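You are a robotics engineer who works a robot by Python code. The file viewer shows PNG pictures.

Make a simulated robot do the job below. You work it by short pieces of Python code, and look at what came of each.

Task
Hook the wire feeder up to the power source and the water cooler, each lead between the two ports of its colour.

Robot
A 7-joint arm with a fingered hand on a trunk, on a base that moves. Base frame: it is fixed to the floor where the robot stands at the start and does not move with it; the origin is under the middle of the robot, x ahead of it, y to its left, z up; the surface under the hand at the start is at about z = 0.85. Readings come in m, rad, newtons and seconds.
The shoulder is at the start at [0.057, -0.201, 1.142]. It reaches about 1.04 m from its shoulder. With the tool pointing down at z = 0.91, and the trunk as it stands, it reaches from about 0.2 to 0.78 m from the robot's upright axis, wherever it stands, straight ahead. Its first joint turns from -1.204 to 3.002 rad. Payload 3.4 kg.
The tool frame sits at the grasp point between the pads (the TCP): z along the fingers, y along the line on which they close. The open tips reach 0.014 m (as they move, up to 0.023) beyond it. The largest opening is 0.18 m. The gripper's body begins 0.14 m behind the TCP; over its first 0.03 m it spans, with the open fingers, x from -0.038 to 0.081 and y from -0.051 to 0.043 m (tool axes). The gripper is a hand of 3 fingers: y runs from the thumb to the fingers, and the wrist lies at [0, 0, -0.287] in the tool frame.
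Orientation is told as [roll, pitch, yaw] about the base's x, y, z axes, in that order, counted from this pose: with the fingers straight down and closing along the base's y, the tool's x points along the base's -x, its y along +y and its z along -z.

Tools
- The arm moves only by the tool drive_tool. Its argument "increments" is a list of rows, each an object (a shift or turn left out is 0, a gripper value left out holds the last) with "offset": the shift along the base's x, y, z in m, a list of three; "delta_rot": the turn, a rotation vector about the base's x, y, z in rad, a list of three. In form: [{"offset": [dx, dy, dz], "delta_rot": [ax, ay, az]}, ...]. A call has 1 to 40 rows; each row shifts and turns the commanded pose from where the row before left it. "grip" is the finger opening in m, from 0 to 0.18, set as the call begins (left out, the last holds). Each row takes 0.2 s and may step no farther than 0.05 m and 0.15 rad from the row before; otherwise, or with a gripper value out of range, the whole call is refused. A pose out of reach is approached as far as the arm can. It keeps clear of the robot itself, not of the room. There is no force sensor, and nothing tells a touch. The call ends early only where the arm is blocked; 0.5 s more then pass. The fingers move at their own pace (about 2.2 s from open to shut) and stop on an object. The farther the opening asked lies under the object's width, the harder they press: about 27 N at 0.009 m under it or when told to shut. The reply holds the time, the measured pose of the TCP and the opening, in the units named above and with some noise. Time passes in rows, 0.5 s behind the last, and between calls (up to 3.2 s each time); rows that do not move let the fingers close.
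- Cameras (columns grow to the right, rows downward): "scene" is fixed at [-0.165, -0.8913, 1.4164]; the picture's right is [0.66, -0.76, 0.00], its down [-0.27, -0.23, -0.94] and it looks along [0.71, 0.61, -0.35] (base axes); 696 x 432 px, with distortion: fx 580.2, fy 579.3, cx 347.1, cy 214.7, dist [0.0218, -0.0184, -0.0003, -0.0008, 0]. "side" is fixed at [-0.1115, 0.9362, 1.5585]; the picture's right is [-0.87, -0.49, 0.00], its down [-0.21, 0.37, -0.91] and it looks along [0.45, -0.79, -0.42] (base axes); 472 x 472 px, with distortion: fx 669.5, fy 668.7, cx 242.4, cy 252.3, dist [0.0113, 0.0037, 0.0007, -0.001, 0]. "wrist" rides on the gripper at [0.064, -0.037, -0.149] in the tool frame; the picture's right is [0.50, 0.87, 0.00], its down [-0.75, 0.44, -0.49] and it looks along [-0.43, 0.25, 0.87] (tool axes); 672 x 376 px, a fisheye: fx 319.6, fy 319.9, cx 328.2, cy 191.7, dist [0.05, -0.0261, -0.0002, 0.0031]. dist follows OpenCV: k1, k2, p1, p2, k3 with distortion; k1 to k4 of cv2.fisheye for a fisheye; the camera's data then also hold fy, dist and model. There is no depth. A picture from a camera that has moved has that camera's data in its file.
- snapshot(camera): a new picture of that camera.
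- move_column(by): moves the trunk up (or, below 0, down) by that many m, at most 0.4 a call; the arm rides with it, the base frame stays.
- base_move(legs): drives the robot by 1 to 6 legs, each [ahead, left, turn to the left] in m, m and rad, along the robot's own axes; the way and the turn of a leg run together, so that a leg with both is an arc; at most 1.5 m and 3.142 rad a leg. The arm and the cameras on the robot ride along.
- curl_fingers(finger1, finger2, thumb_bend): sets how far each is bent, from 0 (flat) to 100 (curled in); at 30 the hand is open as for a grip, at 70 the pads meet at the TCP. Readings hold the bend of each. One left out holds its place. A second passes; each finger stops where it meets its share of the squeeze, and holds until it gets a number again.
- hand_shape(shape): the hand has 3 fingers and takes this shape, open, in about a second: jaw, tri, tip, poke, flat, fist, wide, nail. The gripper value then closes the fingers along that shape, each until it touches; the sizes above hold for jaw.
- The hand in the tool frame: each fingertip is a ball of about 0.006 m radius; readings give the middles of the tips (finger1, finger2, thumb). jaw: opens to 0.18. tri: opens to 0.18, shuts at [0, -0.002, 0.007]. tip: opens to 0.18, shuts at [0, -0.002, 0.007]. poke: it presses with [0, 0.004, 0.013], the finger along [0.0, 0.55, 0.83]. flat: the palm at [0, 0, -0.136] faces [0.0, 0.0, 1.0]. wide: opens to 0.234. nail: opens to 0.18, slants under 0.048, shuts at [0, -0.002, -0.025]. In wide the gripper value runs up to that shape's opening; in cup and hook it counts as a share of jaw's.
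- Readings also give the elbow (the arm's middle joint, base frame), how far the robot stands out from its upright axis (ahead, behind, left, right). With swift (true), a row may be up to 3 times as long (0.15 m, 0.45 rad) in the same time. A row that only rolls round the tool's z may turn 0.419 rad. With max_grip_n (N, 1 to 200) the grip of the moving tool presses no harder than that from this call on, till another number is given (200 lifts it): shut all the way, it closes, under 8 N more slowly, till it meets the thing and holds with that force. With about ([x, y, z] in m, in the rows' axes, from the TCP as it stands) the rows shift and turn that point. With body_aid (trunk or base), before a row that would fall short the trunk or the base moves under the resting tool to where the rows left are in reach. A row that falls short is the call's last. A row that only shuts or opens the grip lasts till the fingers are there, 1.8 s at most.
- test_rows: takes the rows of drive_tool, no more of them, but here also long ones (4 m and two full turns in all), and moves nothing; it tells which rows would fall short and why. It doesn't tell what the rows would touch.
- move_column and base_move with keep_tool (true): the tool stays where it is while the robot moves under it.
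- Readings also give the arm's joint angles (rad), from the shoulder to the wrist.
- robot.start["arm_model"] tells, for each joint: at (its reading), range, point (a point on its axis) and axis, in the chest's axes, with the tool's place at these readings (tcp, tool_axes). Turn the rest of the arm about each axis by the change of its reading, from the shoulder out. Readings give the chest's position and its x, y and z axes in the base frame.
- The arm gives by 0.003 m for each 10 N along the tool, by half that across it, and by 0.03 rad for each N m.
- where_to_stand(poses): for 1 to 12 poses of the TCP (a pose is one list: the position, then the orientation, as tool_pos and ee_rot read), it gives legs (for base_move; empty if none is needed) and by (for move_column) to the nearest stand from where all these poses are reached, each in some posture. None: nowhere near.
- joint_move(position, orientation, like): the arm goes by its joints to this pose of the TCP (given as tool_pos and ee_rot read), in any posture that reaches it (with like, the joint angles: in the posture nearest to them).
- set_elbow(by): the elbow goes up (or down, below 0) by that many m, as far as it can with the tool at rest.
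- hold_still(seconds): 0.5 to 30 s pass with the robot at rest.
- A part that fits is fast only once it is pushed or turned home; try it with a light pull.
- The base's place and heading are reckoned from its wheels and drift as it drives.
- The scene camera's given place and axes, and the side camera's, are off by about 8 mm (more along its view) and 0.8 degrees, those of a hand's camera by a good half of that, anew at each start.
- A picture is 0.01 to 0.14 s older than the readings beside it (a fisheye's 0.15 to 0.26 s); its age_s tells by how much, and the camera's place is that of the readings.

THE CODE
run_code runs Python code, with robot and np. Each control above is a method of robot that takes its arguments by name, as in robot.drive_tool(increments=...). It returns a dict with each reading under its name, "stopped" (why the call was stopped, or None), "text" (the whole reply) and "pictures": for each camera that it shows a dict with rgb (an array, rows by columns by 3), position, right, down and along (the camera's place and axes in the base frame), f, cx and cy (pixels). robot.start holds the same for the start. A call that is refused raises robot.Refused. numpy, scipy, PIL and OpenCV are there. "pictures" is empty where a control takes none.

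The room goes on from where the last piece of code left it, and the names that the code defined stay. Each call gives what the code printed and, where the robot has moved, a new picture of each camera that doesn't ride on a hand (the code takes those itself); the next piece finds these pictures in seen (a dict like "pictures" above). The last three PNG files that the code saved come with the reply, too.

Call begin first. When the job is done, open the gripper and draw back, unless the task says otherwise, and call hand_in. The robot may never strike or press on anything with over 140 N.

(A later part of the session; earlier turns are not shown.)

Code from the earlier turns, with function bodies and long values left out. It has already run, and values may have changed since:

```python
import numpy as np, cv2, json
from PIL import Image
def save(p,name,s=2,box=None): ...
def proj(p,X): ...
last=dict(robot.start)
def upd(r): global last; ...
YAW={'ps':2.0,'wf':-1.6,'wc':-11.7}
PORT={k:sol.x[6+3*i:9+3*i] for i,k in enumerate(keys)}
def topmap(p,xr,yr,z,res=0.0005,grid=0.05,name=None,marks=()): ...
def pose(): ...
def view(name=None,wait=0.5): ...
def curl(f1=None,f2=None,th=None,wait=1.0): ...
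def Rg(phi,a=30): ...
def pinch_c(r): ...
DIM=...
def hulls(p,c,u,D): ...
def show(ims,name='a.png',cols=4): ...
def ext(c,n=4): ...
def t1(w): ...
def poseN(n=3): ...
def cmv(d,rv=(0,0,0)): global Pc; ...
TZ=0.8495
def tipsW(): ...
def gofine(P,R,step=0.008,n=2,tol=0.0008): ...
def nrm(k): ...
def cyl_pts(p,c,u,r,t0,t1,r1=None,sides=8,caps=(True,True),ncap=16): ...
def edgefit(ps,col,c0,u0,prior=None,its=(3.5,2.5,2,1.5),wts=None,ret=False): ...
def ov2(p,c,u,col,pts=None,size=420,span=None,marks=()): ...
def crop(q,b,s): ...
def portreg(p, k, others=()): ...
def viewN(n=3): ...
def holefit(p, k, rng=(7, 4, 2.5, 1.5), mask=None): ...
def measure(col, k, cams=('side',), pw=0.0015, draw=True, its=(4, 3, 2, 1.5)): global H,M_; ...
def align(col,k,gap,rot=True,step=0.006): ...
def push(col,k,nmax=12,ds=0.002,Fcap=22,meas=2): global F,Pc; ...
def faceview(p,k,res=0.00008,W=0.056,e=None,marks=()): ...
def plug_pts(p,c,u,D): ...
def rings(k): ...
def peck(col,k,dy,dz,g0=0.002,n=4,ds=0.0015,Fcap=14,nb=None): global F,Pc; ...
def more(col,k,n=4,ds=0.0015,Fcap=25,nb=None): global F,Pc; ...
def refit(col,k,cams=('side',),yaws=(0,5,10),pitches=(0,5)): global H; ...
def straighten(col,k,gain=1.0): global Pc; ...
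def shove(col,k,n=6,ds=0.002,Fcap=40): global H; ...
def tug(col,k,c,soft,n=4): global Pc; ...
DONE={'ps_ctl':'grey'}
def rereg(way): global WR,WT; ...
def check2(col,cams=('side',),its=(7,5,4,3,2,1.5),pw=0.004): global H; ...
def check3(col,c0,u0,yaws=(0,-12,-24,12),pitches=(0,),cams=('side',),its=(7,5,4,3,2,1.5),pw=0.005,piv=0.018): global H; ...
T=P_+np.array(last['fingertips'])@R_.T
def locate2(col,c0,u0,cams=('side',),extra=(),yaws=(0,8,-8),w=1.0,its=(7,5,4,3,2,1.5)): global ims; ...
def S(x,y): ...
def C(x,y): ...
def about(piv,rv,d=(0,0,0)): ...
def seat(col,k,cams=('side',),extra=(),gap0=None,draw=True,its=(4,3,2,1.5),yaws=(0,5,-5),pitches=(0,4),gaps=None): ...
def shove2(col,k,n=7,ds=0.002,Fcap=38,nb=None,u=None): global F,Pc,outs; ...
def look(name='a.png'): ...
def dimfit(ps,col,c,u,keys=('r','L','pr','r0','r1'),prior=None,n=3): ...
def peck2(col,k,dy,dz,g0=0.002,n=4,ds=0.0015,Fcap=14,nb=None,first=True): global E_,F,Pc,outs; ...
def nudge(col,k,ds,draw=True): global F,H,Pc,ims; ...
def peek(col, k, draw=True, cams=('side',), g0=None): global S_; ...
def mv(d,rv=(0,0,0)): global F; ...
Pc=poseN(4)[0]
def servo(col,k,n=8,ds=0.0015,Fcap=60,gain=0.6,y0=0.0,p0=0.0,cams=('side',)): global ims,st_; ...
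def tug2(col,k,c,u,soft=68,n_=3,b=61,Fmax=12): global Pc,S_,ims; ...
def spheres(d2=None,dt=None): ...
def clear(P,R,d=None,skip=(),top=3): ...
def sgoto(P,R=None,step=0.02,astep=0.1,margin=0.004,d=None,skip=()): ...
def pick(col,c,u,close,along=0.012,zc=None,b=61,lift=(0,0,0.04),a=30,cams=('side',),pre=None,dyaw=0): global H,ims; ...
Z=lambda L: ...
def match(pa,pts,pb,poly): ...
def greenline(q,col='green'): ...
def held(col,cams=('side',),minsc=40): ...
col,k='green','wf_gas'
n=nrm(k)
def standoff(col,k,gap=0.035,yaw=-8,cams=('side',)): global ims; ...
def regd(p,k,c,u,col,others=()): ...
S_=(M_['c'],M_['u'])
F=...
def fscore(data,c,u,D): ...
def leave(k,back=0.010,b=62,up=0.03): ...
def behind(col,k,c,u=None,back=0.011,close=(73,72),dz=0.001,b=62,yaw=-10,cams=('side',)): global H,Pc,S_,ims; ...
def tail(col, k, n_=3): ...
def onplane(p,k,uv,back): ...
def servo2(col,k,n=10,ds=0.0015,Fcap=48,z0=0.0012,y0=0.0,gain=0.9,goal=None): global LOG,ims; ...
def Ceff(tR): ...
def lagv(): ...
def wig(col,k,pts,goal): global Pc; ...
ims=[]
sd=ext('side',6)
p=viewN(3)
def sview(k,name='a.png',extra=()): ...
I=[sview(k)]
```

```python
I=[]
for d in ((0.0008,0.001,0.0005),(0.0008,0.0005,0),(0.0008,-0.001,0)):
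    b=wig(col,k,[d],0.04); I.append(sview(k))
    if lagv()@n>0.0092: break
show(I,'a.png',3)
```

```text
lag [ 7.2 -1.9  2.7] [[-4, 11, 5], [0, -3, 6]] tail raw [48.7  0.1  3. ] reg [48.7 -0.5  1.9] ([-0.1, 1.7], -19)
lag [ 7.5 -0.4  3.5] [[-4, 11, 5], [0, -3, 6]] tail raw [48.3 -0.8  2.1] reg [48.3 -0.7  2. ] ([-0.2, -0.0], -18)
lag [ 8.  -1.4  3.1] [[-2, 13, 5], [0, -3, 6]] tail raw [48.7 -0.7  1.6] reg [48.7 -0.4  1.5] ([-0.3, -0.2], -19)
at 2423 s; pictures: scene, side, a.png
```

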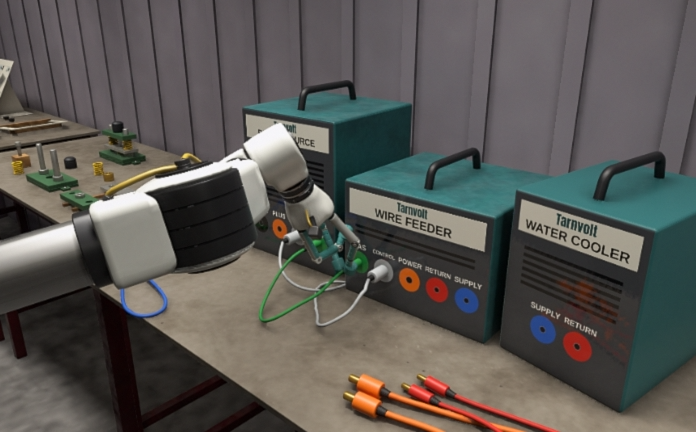

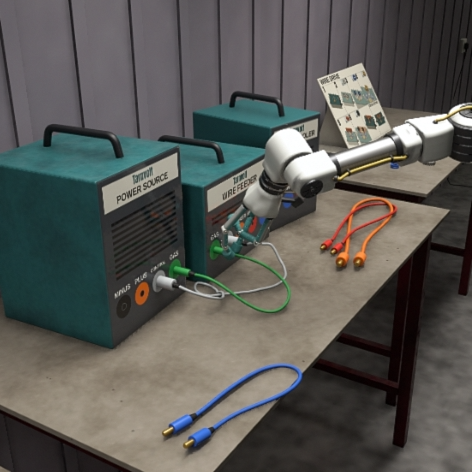

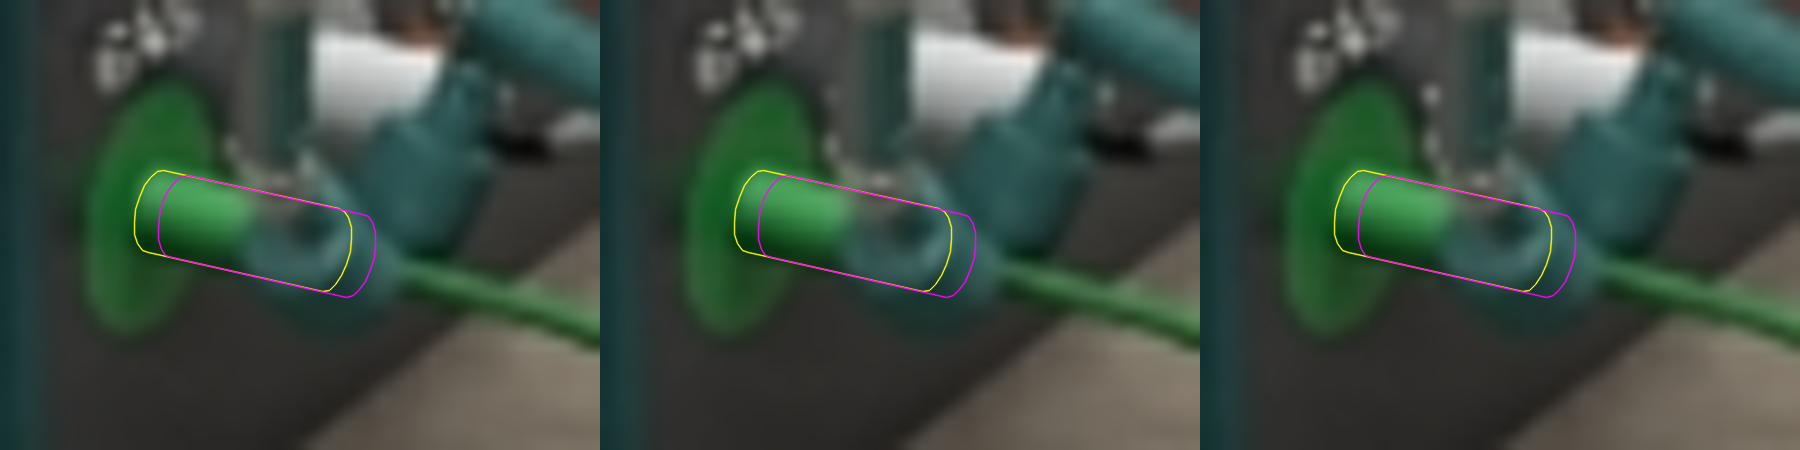

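```python
b=wig(col,k,[(0.001,0,0)],0.04)
def unload():
    global Pc
    l=lagv(); cmv(-l*0.5); cmv(-l*0.45)
unload(); leave(k,back=0.003,b=62); c,u,g=seat(col,k,gap0=0.001,gaps=(0.0005,0.004),yaws=(0,),pitches=(0,2))
```

```text
lag [9.2 0.4 4.3] [[-2, 13, 5], [0, -2, 6]] tail raw [48.9 -1.4  0.1] reg [48.9 -0.4  2.3] ([0.6, -3.2], -19)
leave [(0.0066, 'thc', 'wf_ctl'), (0.0153, 'thk', 'wf_ctl'), (0.0159, 'f2k', 'wf')]
wf_gas body to face 1.5 mm, yaw 1.4 pitch 1.9 score 82 [(81, np.float64(1.6)), (82, np.float64(1.5)), (82, np.float64(1.7)), (82, np.float64(1.6))] [([-0.9, -1.1], -14), ([-0.3, 0.1], 0)]
at 2433 s; pictures: scene, side, a.png
```

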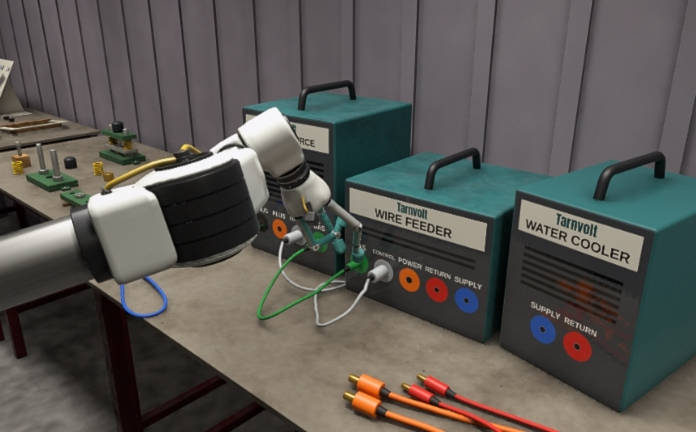

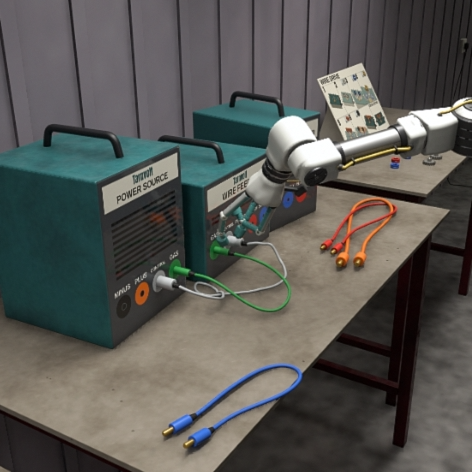

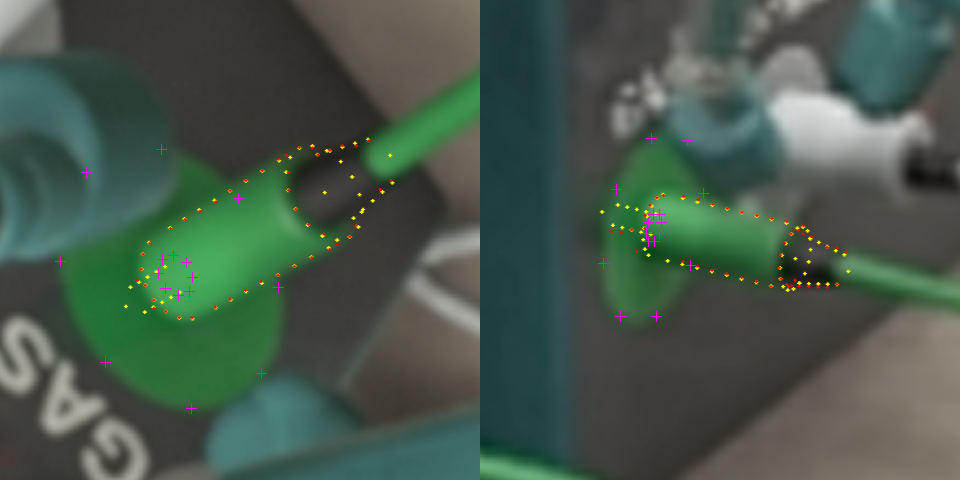

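```python
def tug2(col,k,c,u,soft=68,n_=3,b=62,Fmax=12,cams=('side',)):
    global Pc,S_,ims
    n=nrm(k); R_=Rg(YAW[k[:2]]-5,33); G=c+u*0.005+[0,0,-0.001]; P_=G-R_@pinch_c(DIM[col]['r'])
    sgoto(P_+[0,0,0.033],R_,step=0.008,astep=0.08); curl(None,b,b,wait=0.5); print(clear(P_,R_)); sgoto(P_+[0,0,0.01],R_,step=0.006,margin=0.0); gofine(P_,R_,step=0.004,n=1)
    S_=(c,u); ims=[]
    curl(None,soft,soft); Pc=poseN(4)[0]; print(last['bend']); g0,_,_=peek(col,k,cams=cams)
    for i in range(n_):
        mv(-n*0.0015); S_=(S_[0]-n*0.001,S_[1]); g,yw,pt=peek(col,k,cams=cams)
        if g>g0+0.002 or F@n<-Fmax: break
    show(ims,'b.png',4); return g
g=tug2(col,k,c,u); leave(k,back=0.004,b=62,up=0.04); c,u,g=seat(col,k,gap0=0.001,gaps=(0.0005,0.004),yaws=(0,),pitches=(2,))
```

```text
[(0.004, 'f2k', 'wf'), (0.0054, 'f2c', 'wf'), (0.0106, 'thc', 'wf_ctl')]
[100.0, 67.0, 68.0]
short 1.1 yaw -0.2 pitch 2.5 sc 65 [1.1, 1.0, 1.0]
d [-2.2  1.8 -0.5] F [  4. -12.   3.] [[-10, 8, 8], [-1, -12, 8]] short 1.2 yaw -0.8 pitch 2.5 sc 63 [1.2, 1.0, 1.0]
d [-2.1 -0.2 -0.8] F [  9. -11.   7.] [[-4, 4, 6], [0, -6, 6]] short 0.6 yaw -0.5 pitch 1.4 sc 77 [0.9, 0.6, 1.1]
d [-1.6 -0.5 -0.1] F [ 6. -9. -3.] [[-4, 5, 5], [0, -11, 7]] short 0.4 yaw -0.2 pitch 0.4 sc 48 [0.3, 0.4, 0.4]
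leave [(0.01, 'thc', 'wf_ctl'), (0.0143, 'f2k', 'wf'), (0.0156, 'thk', 'wf_ctl')]
wf_gas body to face 1.8 mm, yaw 1.9 pitch 0.1 score 74 [(74, np.float64(1.8)), (73, np.float64(1.9))] [([-0.4, 0.1], -20), ([-0.3, 0.1], 0)]
at 2455 s; pictures: scene, side, b.png, a.png
```

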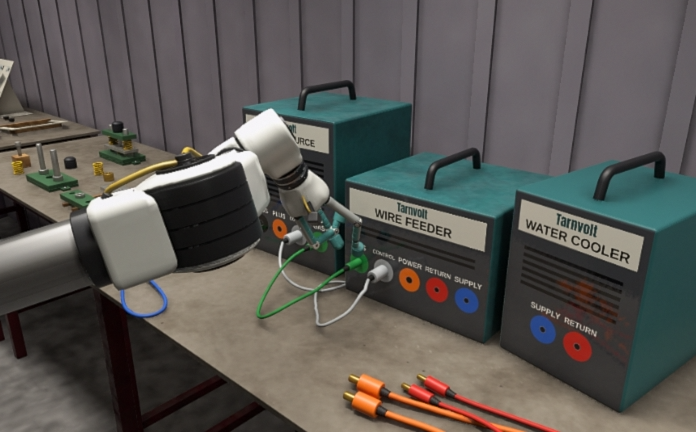

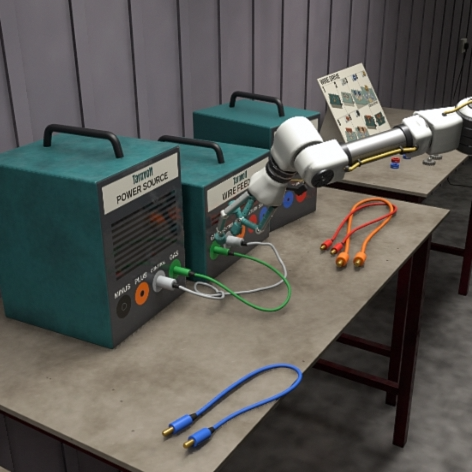

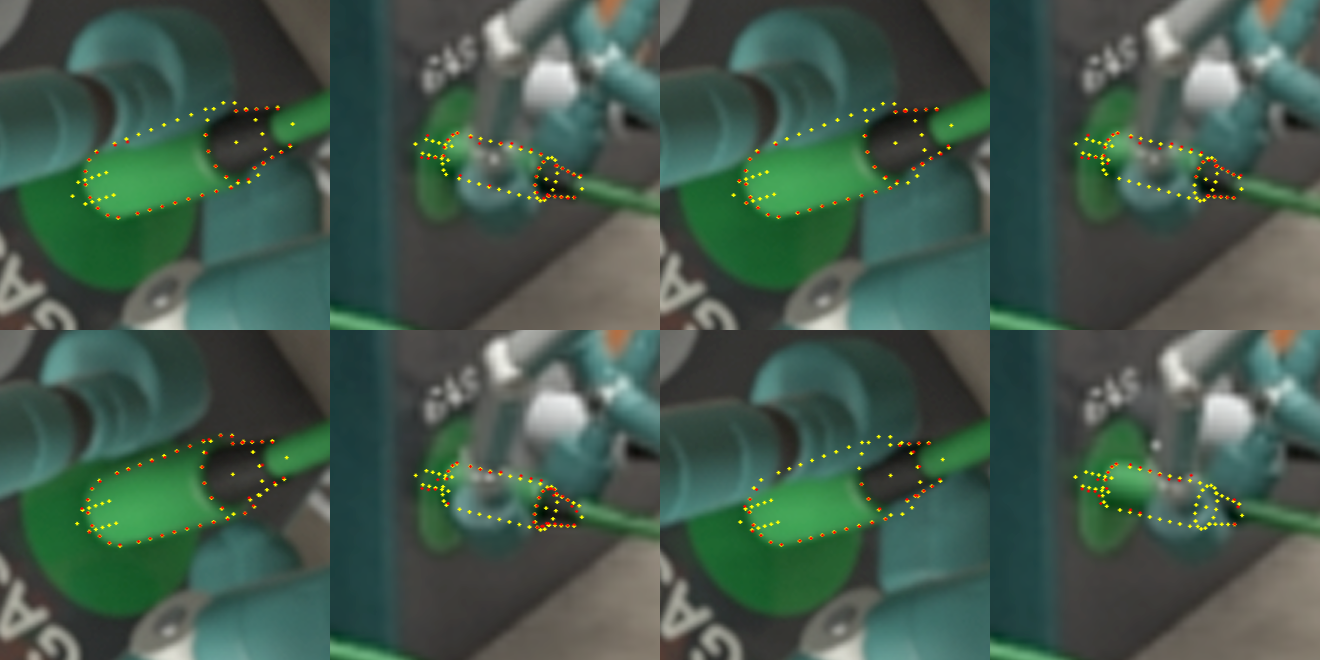

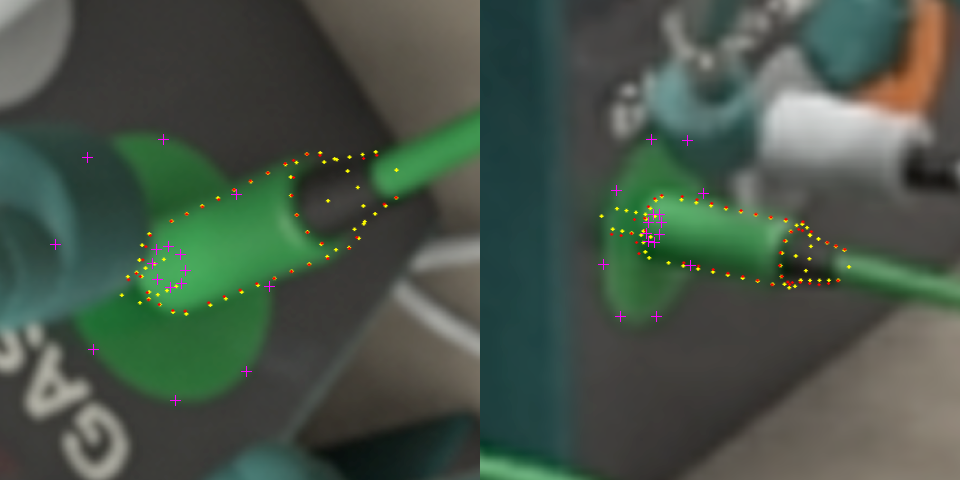

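```python
DONE['wf_gas']='green'
sgoto([0.50,-0.28,1.02],Rg(0,30)); sgoto([0.50,-0.42,1.02],Rg(0,35))
upd(robot.base_move(legs=[[0.05,-0.28,0]],keep_tool=True)); print(last['robot x, y, heading'],last['elbow'],last['joint angles'])
rereg([([0.52,-0.38,1.0],Rg(0,40)),([0.52,-0.52,1.0],Rg(0,40)),([0.51,-0.63,1.0],Rg(-10,40))])
sgoto([0.46,-0.58,1.10],Rg(0,5)); pa=viewN(2)
sgoto([0.44,-0.76,1.10],Rg(0,5)); pb=viewN(2)
show([topmap(q,(0.27,0.66),(-0.95,-0.35),TZ+0.005,res=0.0006) for q in (pa,pb)],'a.png',1); save(pa,'b.png',1.5)
```

```text
[-0.2033, -0.3309, 0.013] [0.1628, -0.7351, 1.2516] [1.998, 0.653, -1.763, 2.011, 1.187, -1.356, -0.656]
goto err [ 0.0021 -0.0018  0.0017] 0.005 None
rereg 7 ['wc_ret', 'wc_sup', 'wf_pow', 'wf_ret', 'wf_sup'] [ 0.6 -1.8  0.  -4.3] rms 0.64
at 2476 s; pictures: scene, side, a.png, b.png
```

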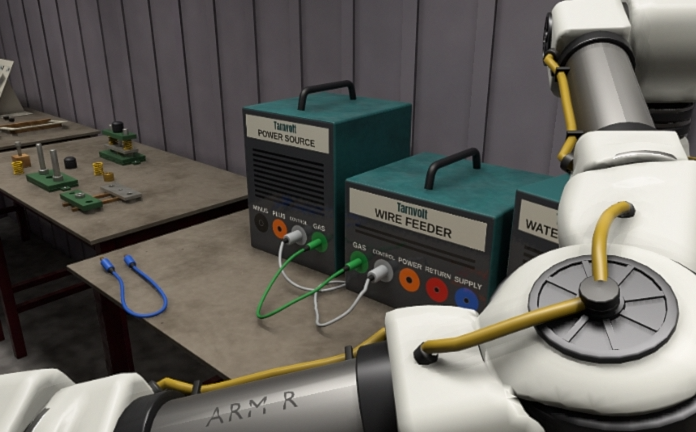

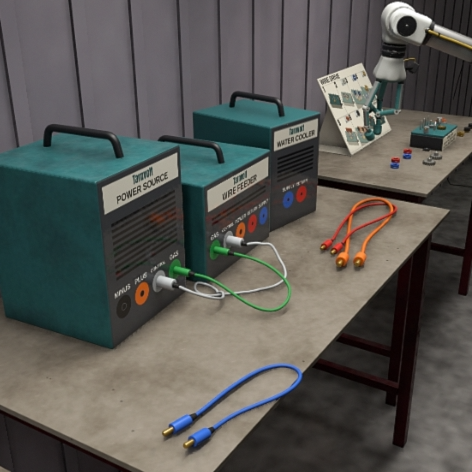

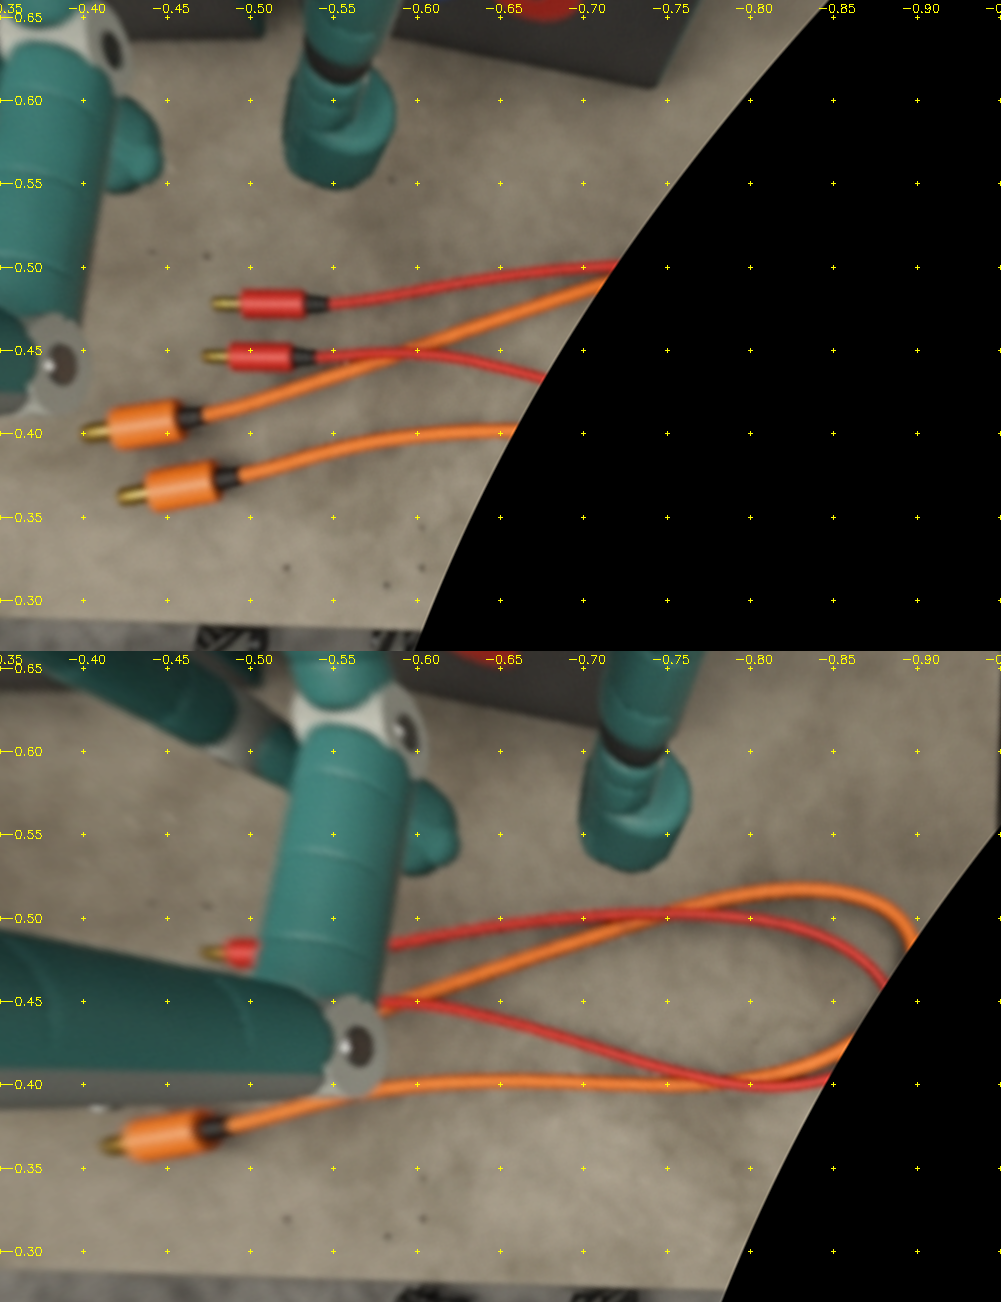

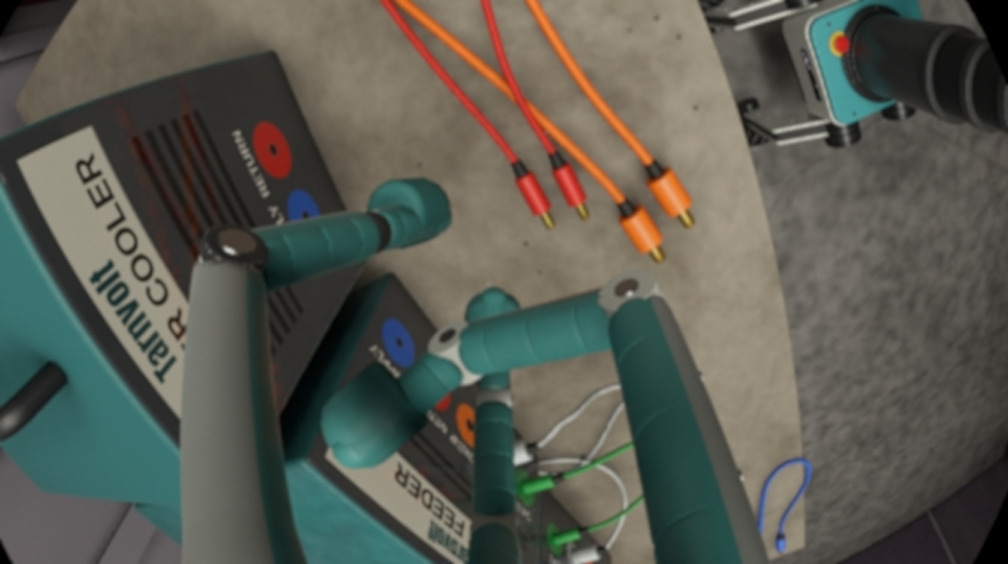

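```python
print(last['elbow'])
w=([0.43,-0.80,0.98],Rg(-70,15)); print(t1([w])); sgoto(*w); pc=viewN(3); print(last['elbow'])
save(pc,'b.png',1.5); Image.fromarray(topmap(pc,(0.34,0.56),(-0.95,-0.72),TZ+0.005,res=0.00025)).save('a.png')
```

```text
[0.0705, -0.827, 1.2583]
every row is in reach
[0.0546, -0.8526, 1.2073]
at 2480 s; pictures: scene, side, b.png, a.png
```

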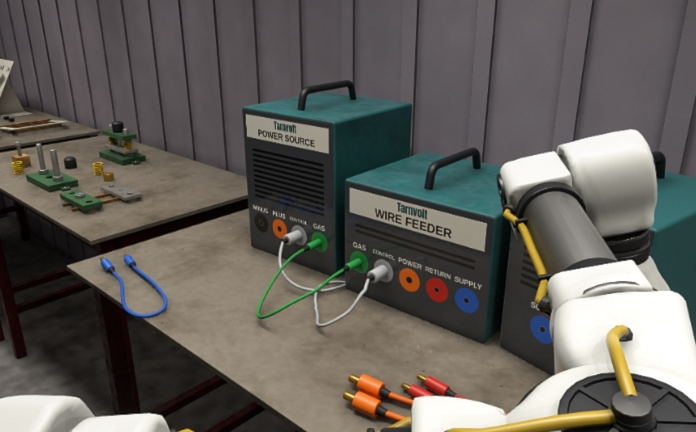

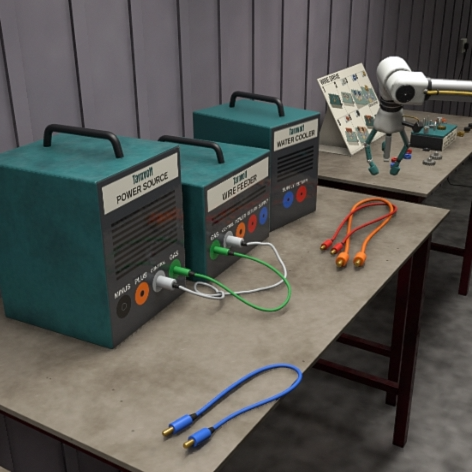

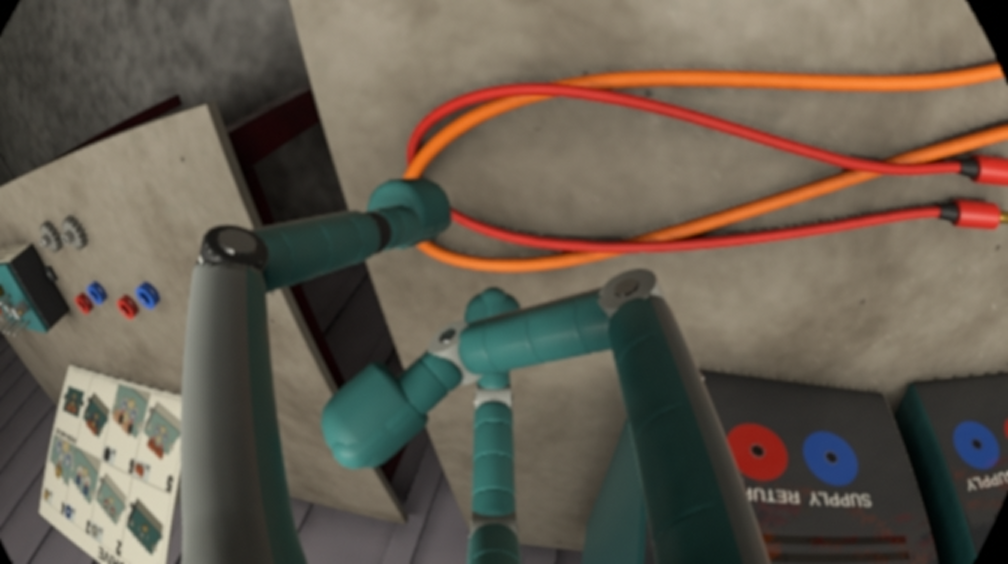

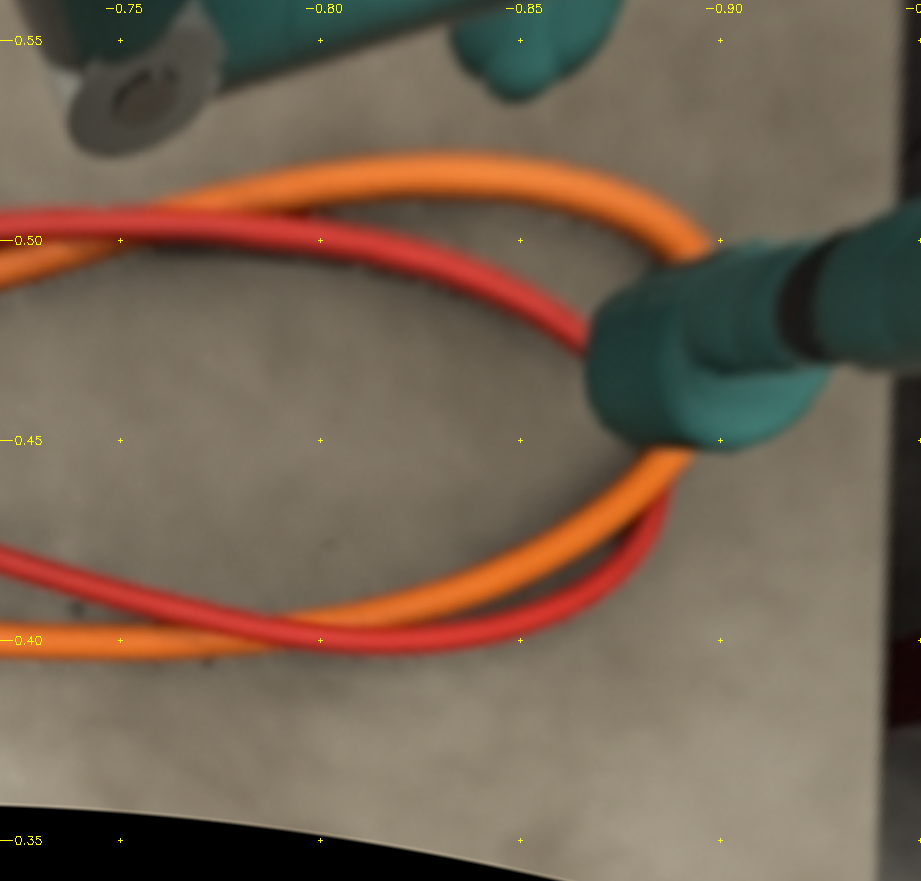

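```python
w=([0.50,-0.83,0.96],Rg(-70,25)); sgoto(*w); pd=viewN(3)
w=([0.47,-0.84,0.95],Rg(-170,15)); print(t1([w])); sgoto(*w,astep=0.14); pe=viewN(3); print(last['elbow'])
I=[]
for z in (0.854,0.860,0.866):
    A=[topmap(q,(0.40,0.55),(-0.93,-0.80),z,res=0.0003).astype(float) for q in (pd,pe)]; I.append((0.5*A[0]+0.5*A[1]).astype(np.uint8))
show(I,'a.png',3); save(pe,'b.png',1.5); print(pd['position'],pe['position'])
```

```text
every row is in reach
goto err [ 0.0029 -0.0028  0.0005] 0.008 None
[0.1826, -0.7239, 1.1925]
[ 0.4055 -0.7591  1.0836] [ 0.5372 -0.7659  1.0888]
at 2486 s; pictures: scene, side, a.png, b.png
```

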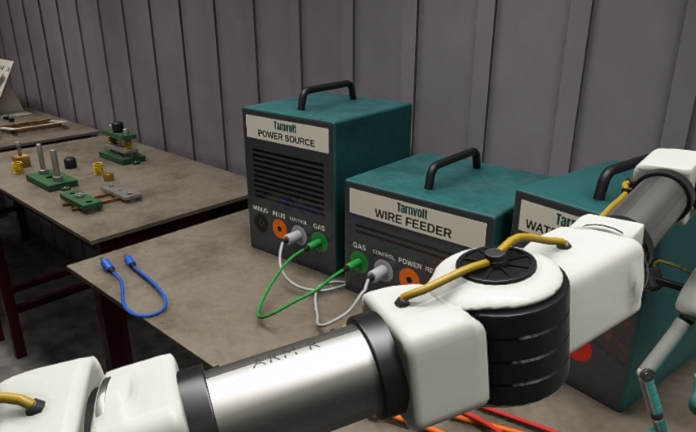

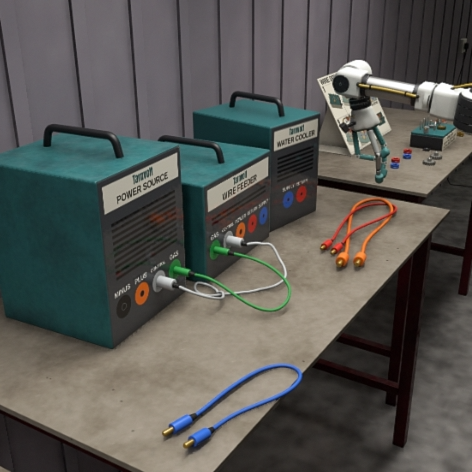

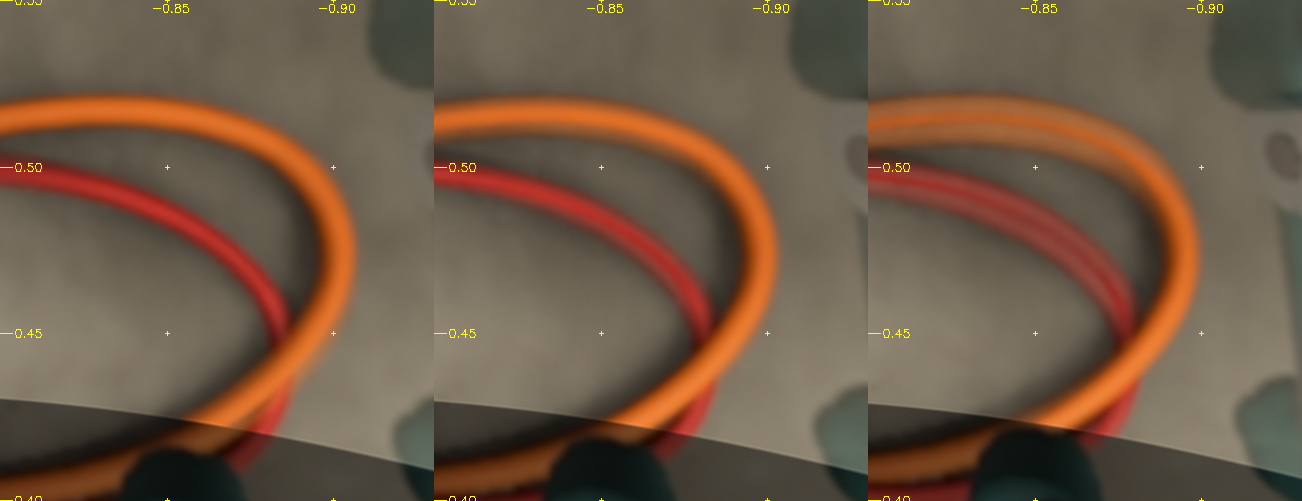

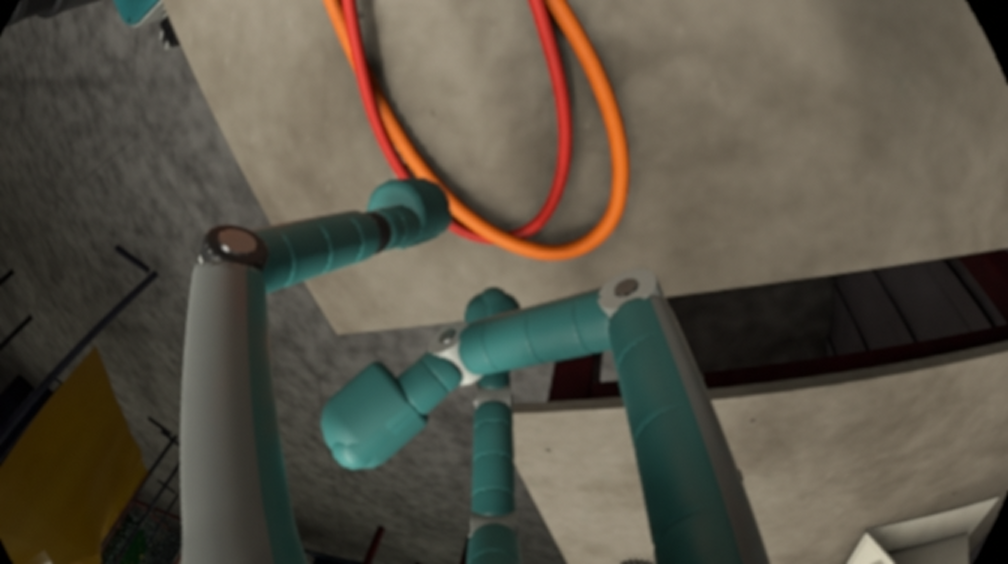

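```python
import inspect
look()
```

```text
at 2486 s; pictures: a.png
```

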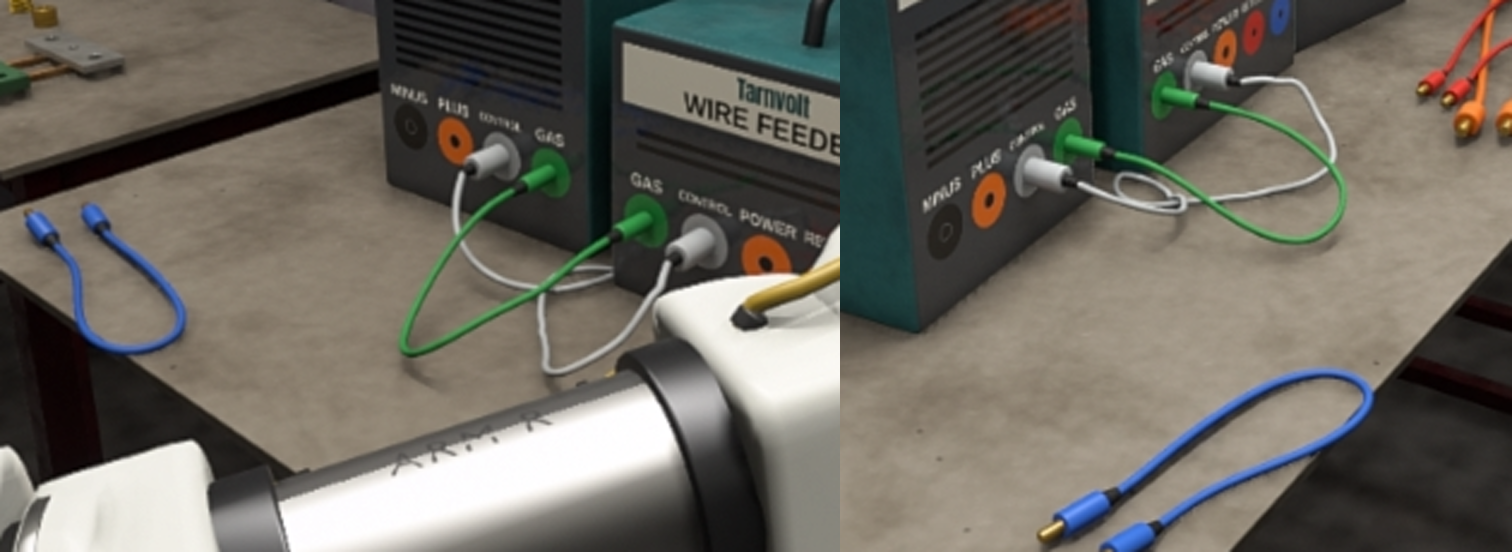

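```python
p=view(); save(p,'b.png',1.5)
```

```text
at 2486 s; pictures: scene, side, b.png
```

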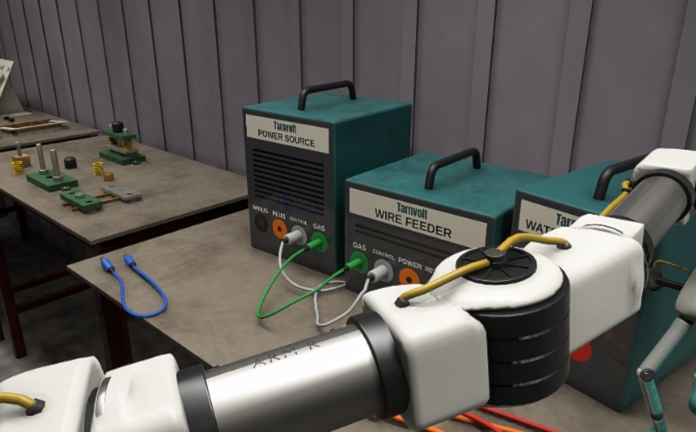

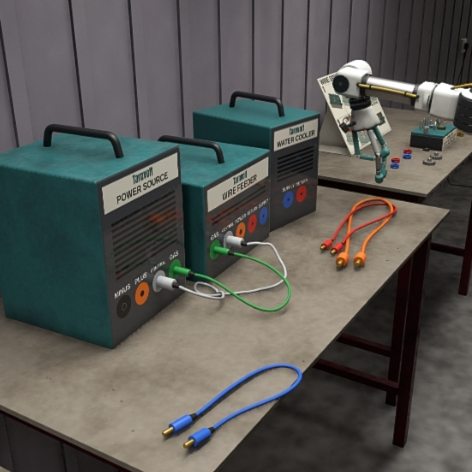

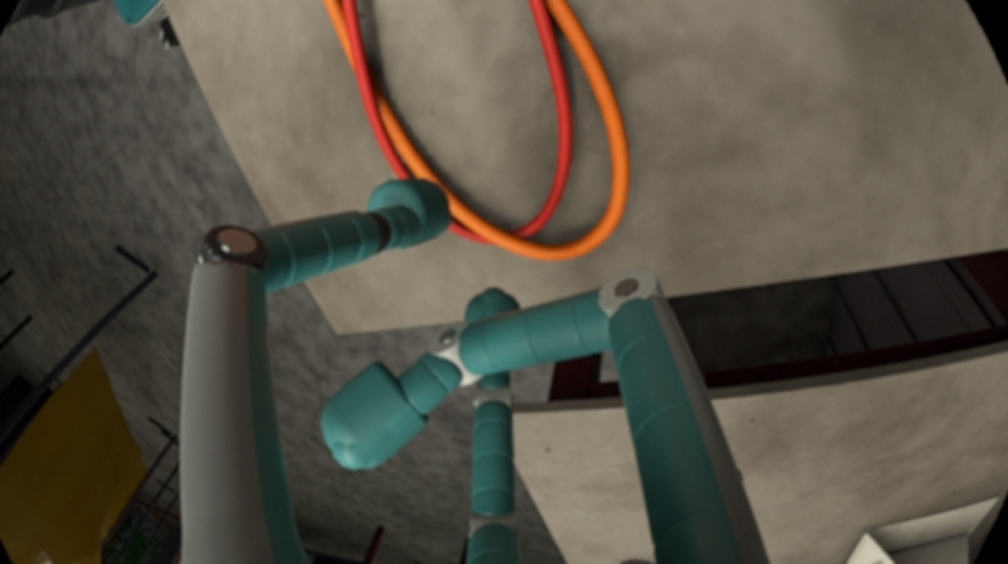

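```python
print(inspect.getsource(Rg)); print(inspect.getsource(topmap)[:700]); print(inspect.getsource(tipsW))
p=viewN(2)
im=topmap(p,z=0.858,xr=(0.36,0.58),yr=(-0.96,-0.72),res=0.0003,grid=0.02,name='a.png') if True else None
print(tipsW(), pose())
```

```text
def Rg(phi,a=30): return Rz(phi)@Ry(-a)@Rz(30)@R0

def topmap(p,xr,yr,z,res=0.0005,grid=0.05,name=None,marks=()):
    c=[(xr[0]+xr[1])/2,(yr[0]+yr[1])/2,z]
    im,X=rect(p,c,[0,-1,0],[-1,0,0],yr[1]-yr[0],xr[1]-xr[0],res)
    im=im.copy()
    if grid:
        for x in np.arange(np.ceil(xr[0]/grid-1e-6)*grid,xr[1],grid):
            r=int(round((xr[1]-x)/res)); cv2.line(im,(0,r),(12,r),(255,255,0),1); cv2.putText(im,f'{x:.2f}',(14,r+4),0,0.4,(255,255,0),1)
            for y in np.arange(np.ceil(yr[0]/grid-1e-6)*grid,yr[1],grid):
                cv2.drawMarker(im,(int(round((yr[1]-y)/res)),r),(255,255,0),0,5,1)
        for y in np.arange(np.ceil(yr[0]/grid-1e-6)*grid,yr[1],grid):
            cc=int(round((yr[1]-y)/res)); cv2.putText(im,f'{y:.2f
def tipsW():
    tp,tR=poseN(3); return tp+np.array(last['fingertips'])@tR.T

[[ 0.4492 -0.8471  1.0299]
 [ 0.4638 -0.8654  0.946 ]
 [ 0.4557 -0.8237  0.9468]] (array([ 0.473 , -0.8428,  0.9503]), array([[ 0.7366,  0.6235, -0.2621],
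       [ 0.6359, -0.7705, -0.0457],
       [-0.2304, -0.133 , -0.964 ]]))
at 2487 s; pictures: scene, side, a.png
```

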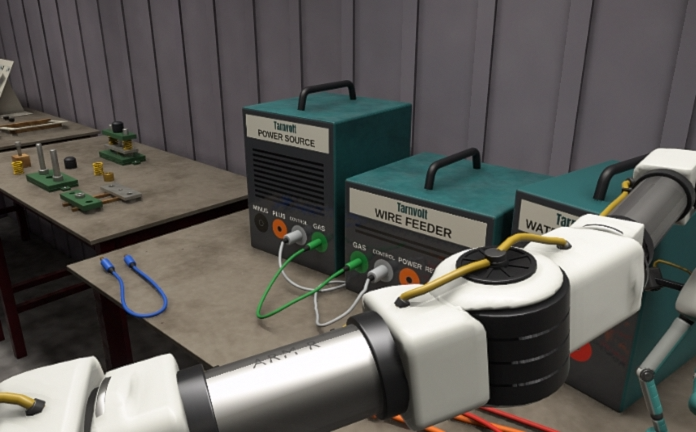

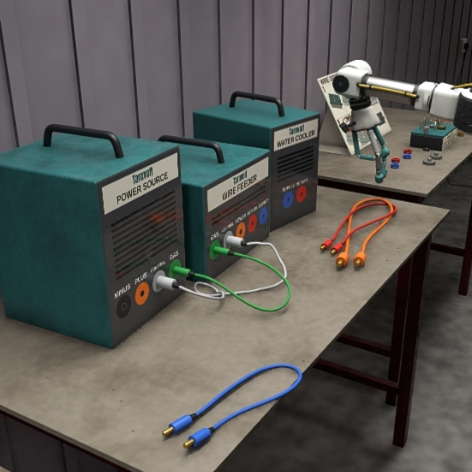

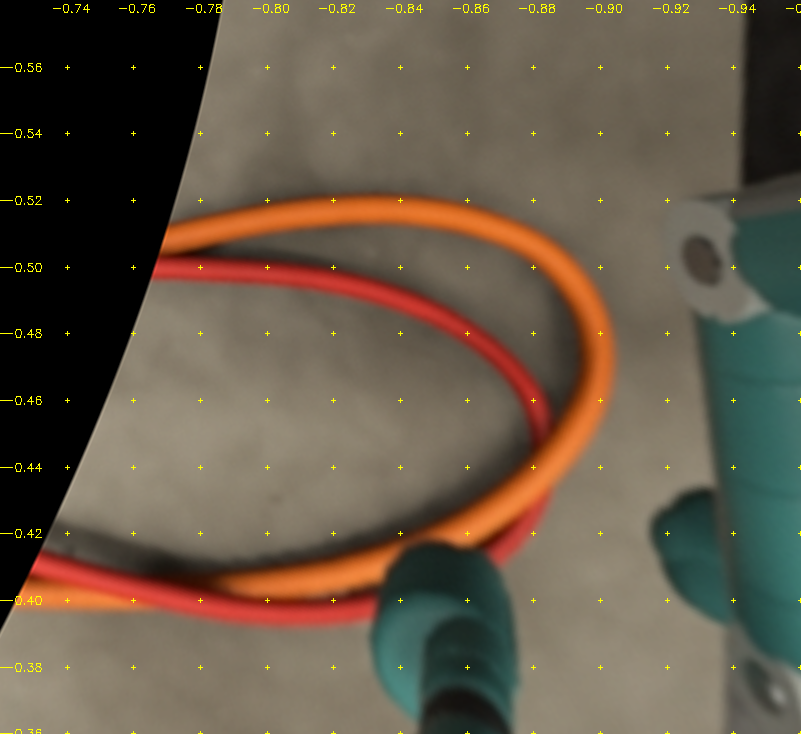

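```python
G=np.array([0.497,-0.889,0.8567]); R_=Rg(-139,15); P_=G-R_@pinch_c(0.004)
way=[(P_+[0,0,0.04],R_),(P_,R_),(np.array([0.46,-0.80,1.05]),R_),(np.array([0.42,-0.62,1.22]),Rg(-139,20)),(np.array([0.40,-0.47,1.34]),Rg(-120,30))]
print(t1(way))
print(last['trunk travel left (down, up)'],last['joint angles'])
sgoto(P_+[0,0,0.04],R_,step=0.015); curl(None,63,63,wait=0.5)
p=viewN(2); T=tipsW(); print(T)
topmap(p,z=0.858,xr=(0.42,0.56),yr=(-0.95,-0.81),res=0.0002,grid=0.02,name='a.png',marks=T[1:]); save(p,'b.png',1.5)
```

```text
would fall short: row 1, 2, 5 (row 1: the arm is stretched; short by 0.055 m and 0.419 rad; the last pose is in reach with the trunk moved by 0.2 m; with body_aid the robot looks for a place from which the rows are in reach)
[-0.25, 0.292] [1.862, 0.623, -1.686, 0.606, 1.609, -1.932, 0.862]
Traceback (most recent call last):
  File "code291", line 5, in <module>
    sgoto(P_+[0,0,0.04],R_,step=0.015); curl(None,63,63,wait=0.5)
    ~~~~~^^^^^^^^^^^^^^^^^^^^^^^^^^^^^
  File "code245", line 25, in sgoto
    return goto(P,R,step=step,astep=astep)
  File "code18", line 13, in goto
    if not t.startswith('every'): raise Short(t)
                                  ^^^^^^^^^^^^^^
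Short: would fall short: row 1 (row 1: the arm is stretched; short by 0.055 m and 0.419 rad; the last pose is in reach with the trunk moved by -0.05 m; with body_aid the robot looks for a place from which the rows are in reach)
fingertips at the last pose, as now bent (base frame): [[0.482, -0.899, 0.98], [0.504, -0.907, 0.897], [0.476, -0.875, 0.898]]
at 2487 s; pictures: scene, side
```

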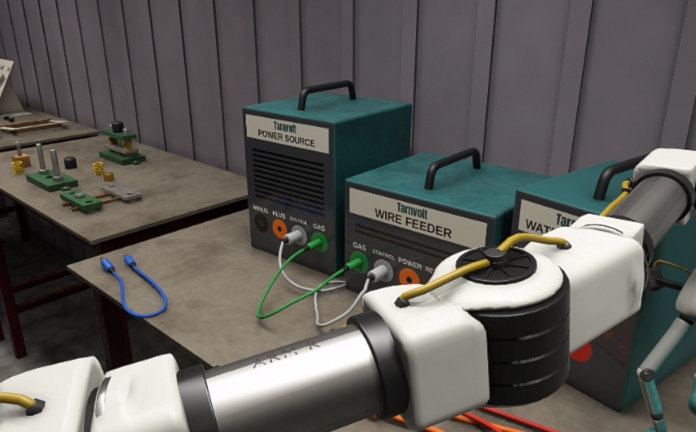

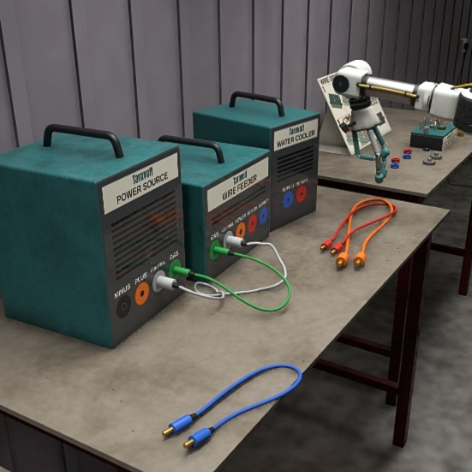

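```python
print(last['stands out'], last['robot x, y, heading'])
for ph,a in ((-139,0),(-139,-15),(-139,-25),(-160,-15)):
    R_=Rg(ph,a); P_=G-R_@pinch_c(0.004)
    way=[(P_+[0,0,0.04],R_),(P_,R_),(np.array([0.46,-0.80,1.05]),R_),(np.array([0.42,-0.62,1.22]),Rg(-139,-30)),(np.array([0.40,-0.47,1.34]),Rg(-139,-45))]
    print(ph,a,t1(way))
```

```text
[0.79, 0.276, 0.27, 0.59] [-0.2034, -0.3309, 0.013]
-139 0 every row is in reach
-139 -15 every row is in reach
-139 -25 every row is in reach
-160 -15 every row is in reach
at 2487 s; pictures: scene, side
```

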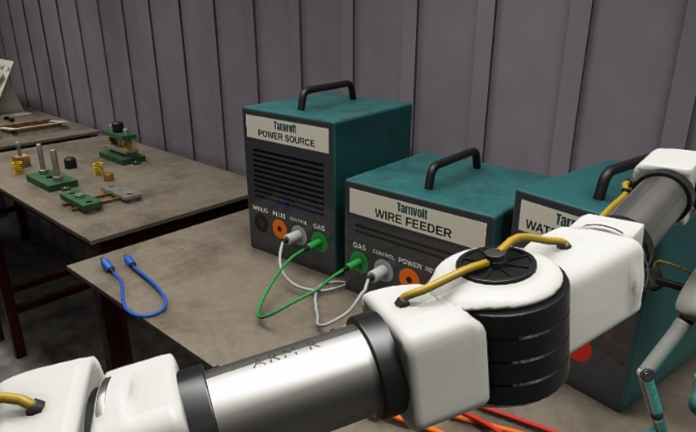

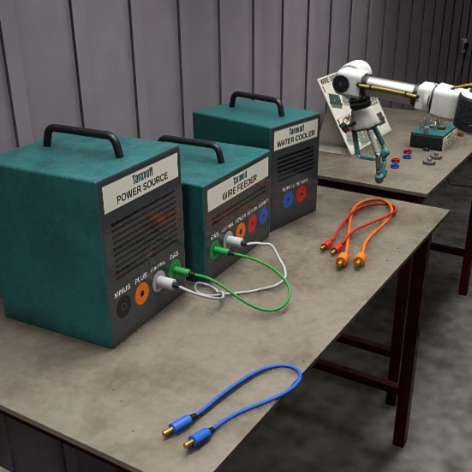

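```python
R_=Rg(-139,0); P_=G-R_@pinch_c(0.004)
sgoto(P_+[0,0,0.03],R_,step=0.015); curl(None,63,63,wait=0.5)
p=viewN(2); T=tipsW(); print(T,last['elbow'])
topmap(p,z=0.857,xr=(0.42,0.56),yr=(-0.95,-0.81),res=0.0002,grid=0.02,name='a.png',marks=list(T[1:])+[G]); save(p,'b.png',1.5)
```

```text
[[ 0.4653 -0.9133  0.965 ]
 [ 0.5032 -0.9054  0.8872]
 [ 0.4782 -0.876   0.888 ]] [0.1318, -0.7966, 1.1693]
at 2491 s; pictures: scene, side, a.png, b.png
```

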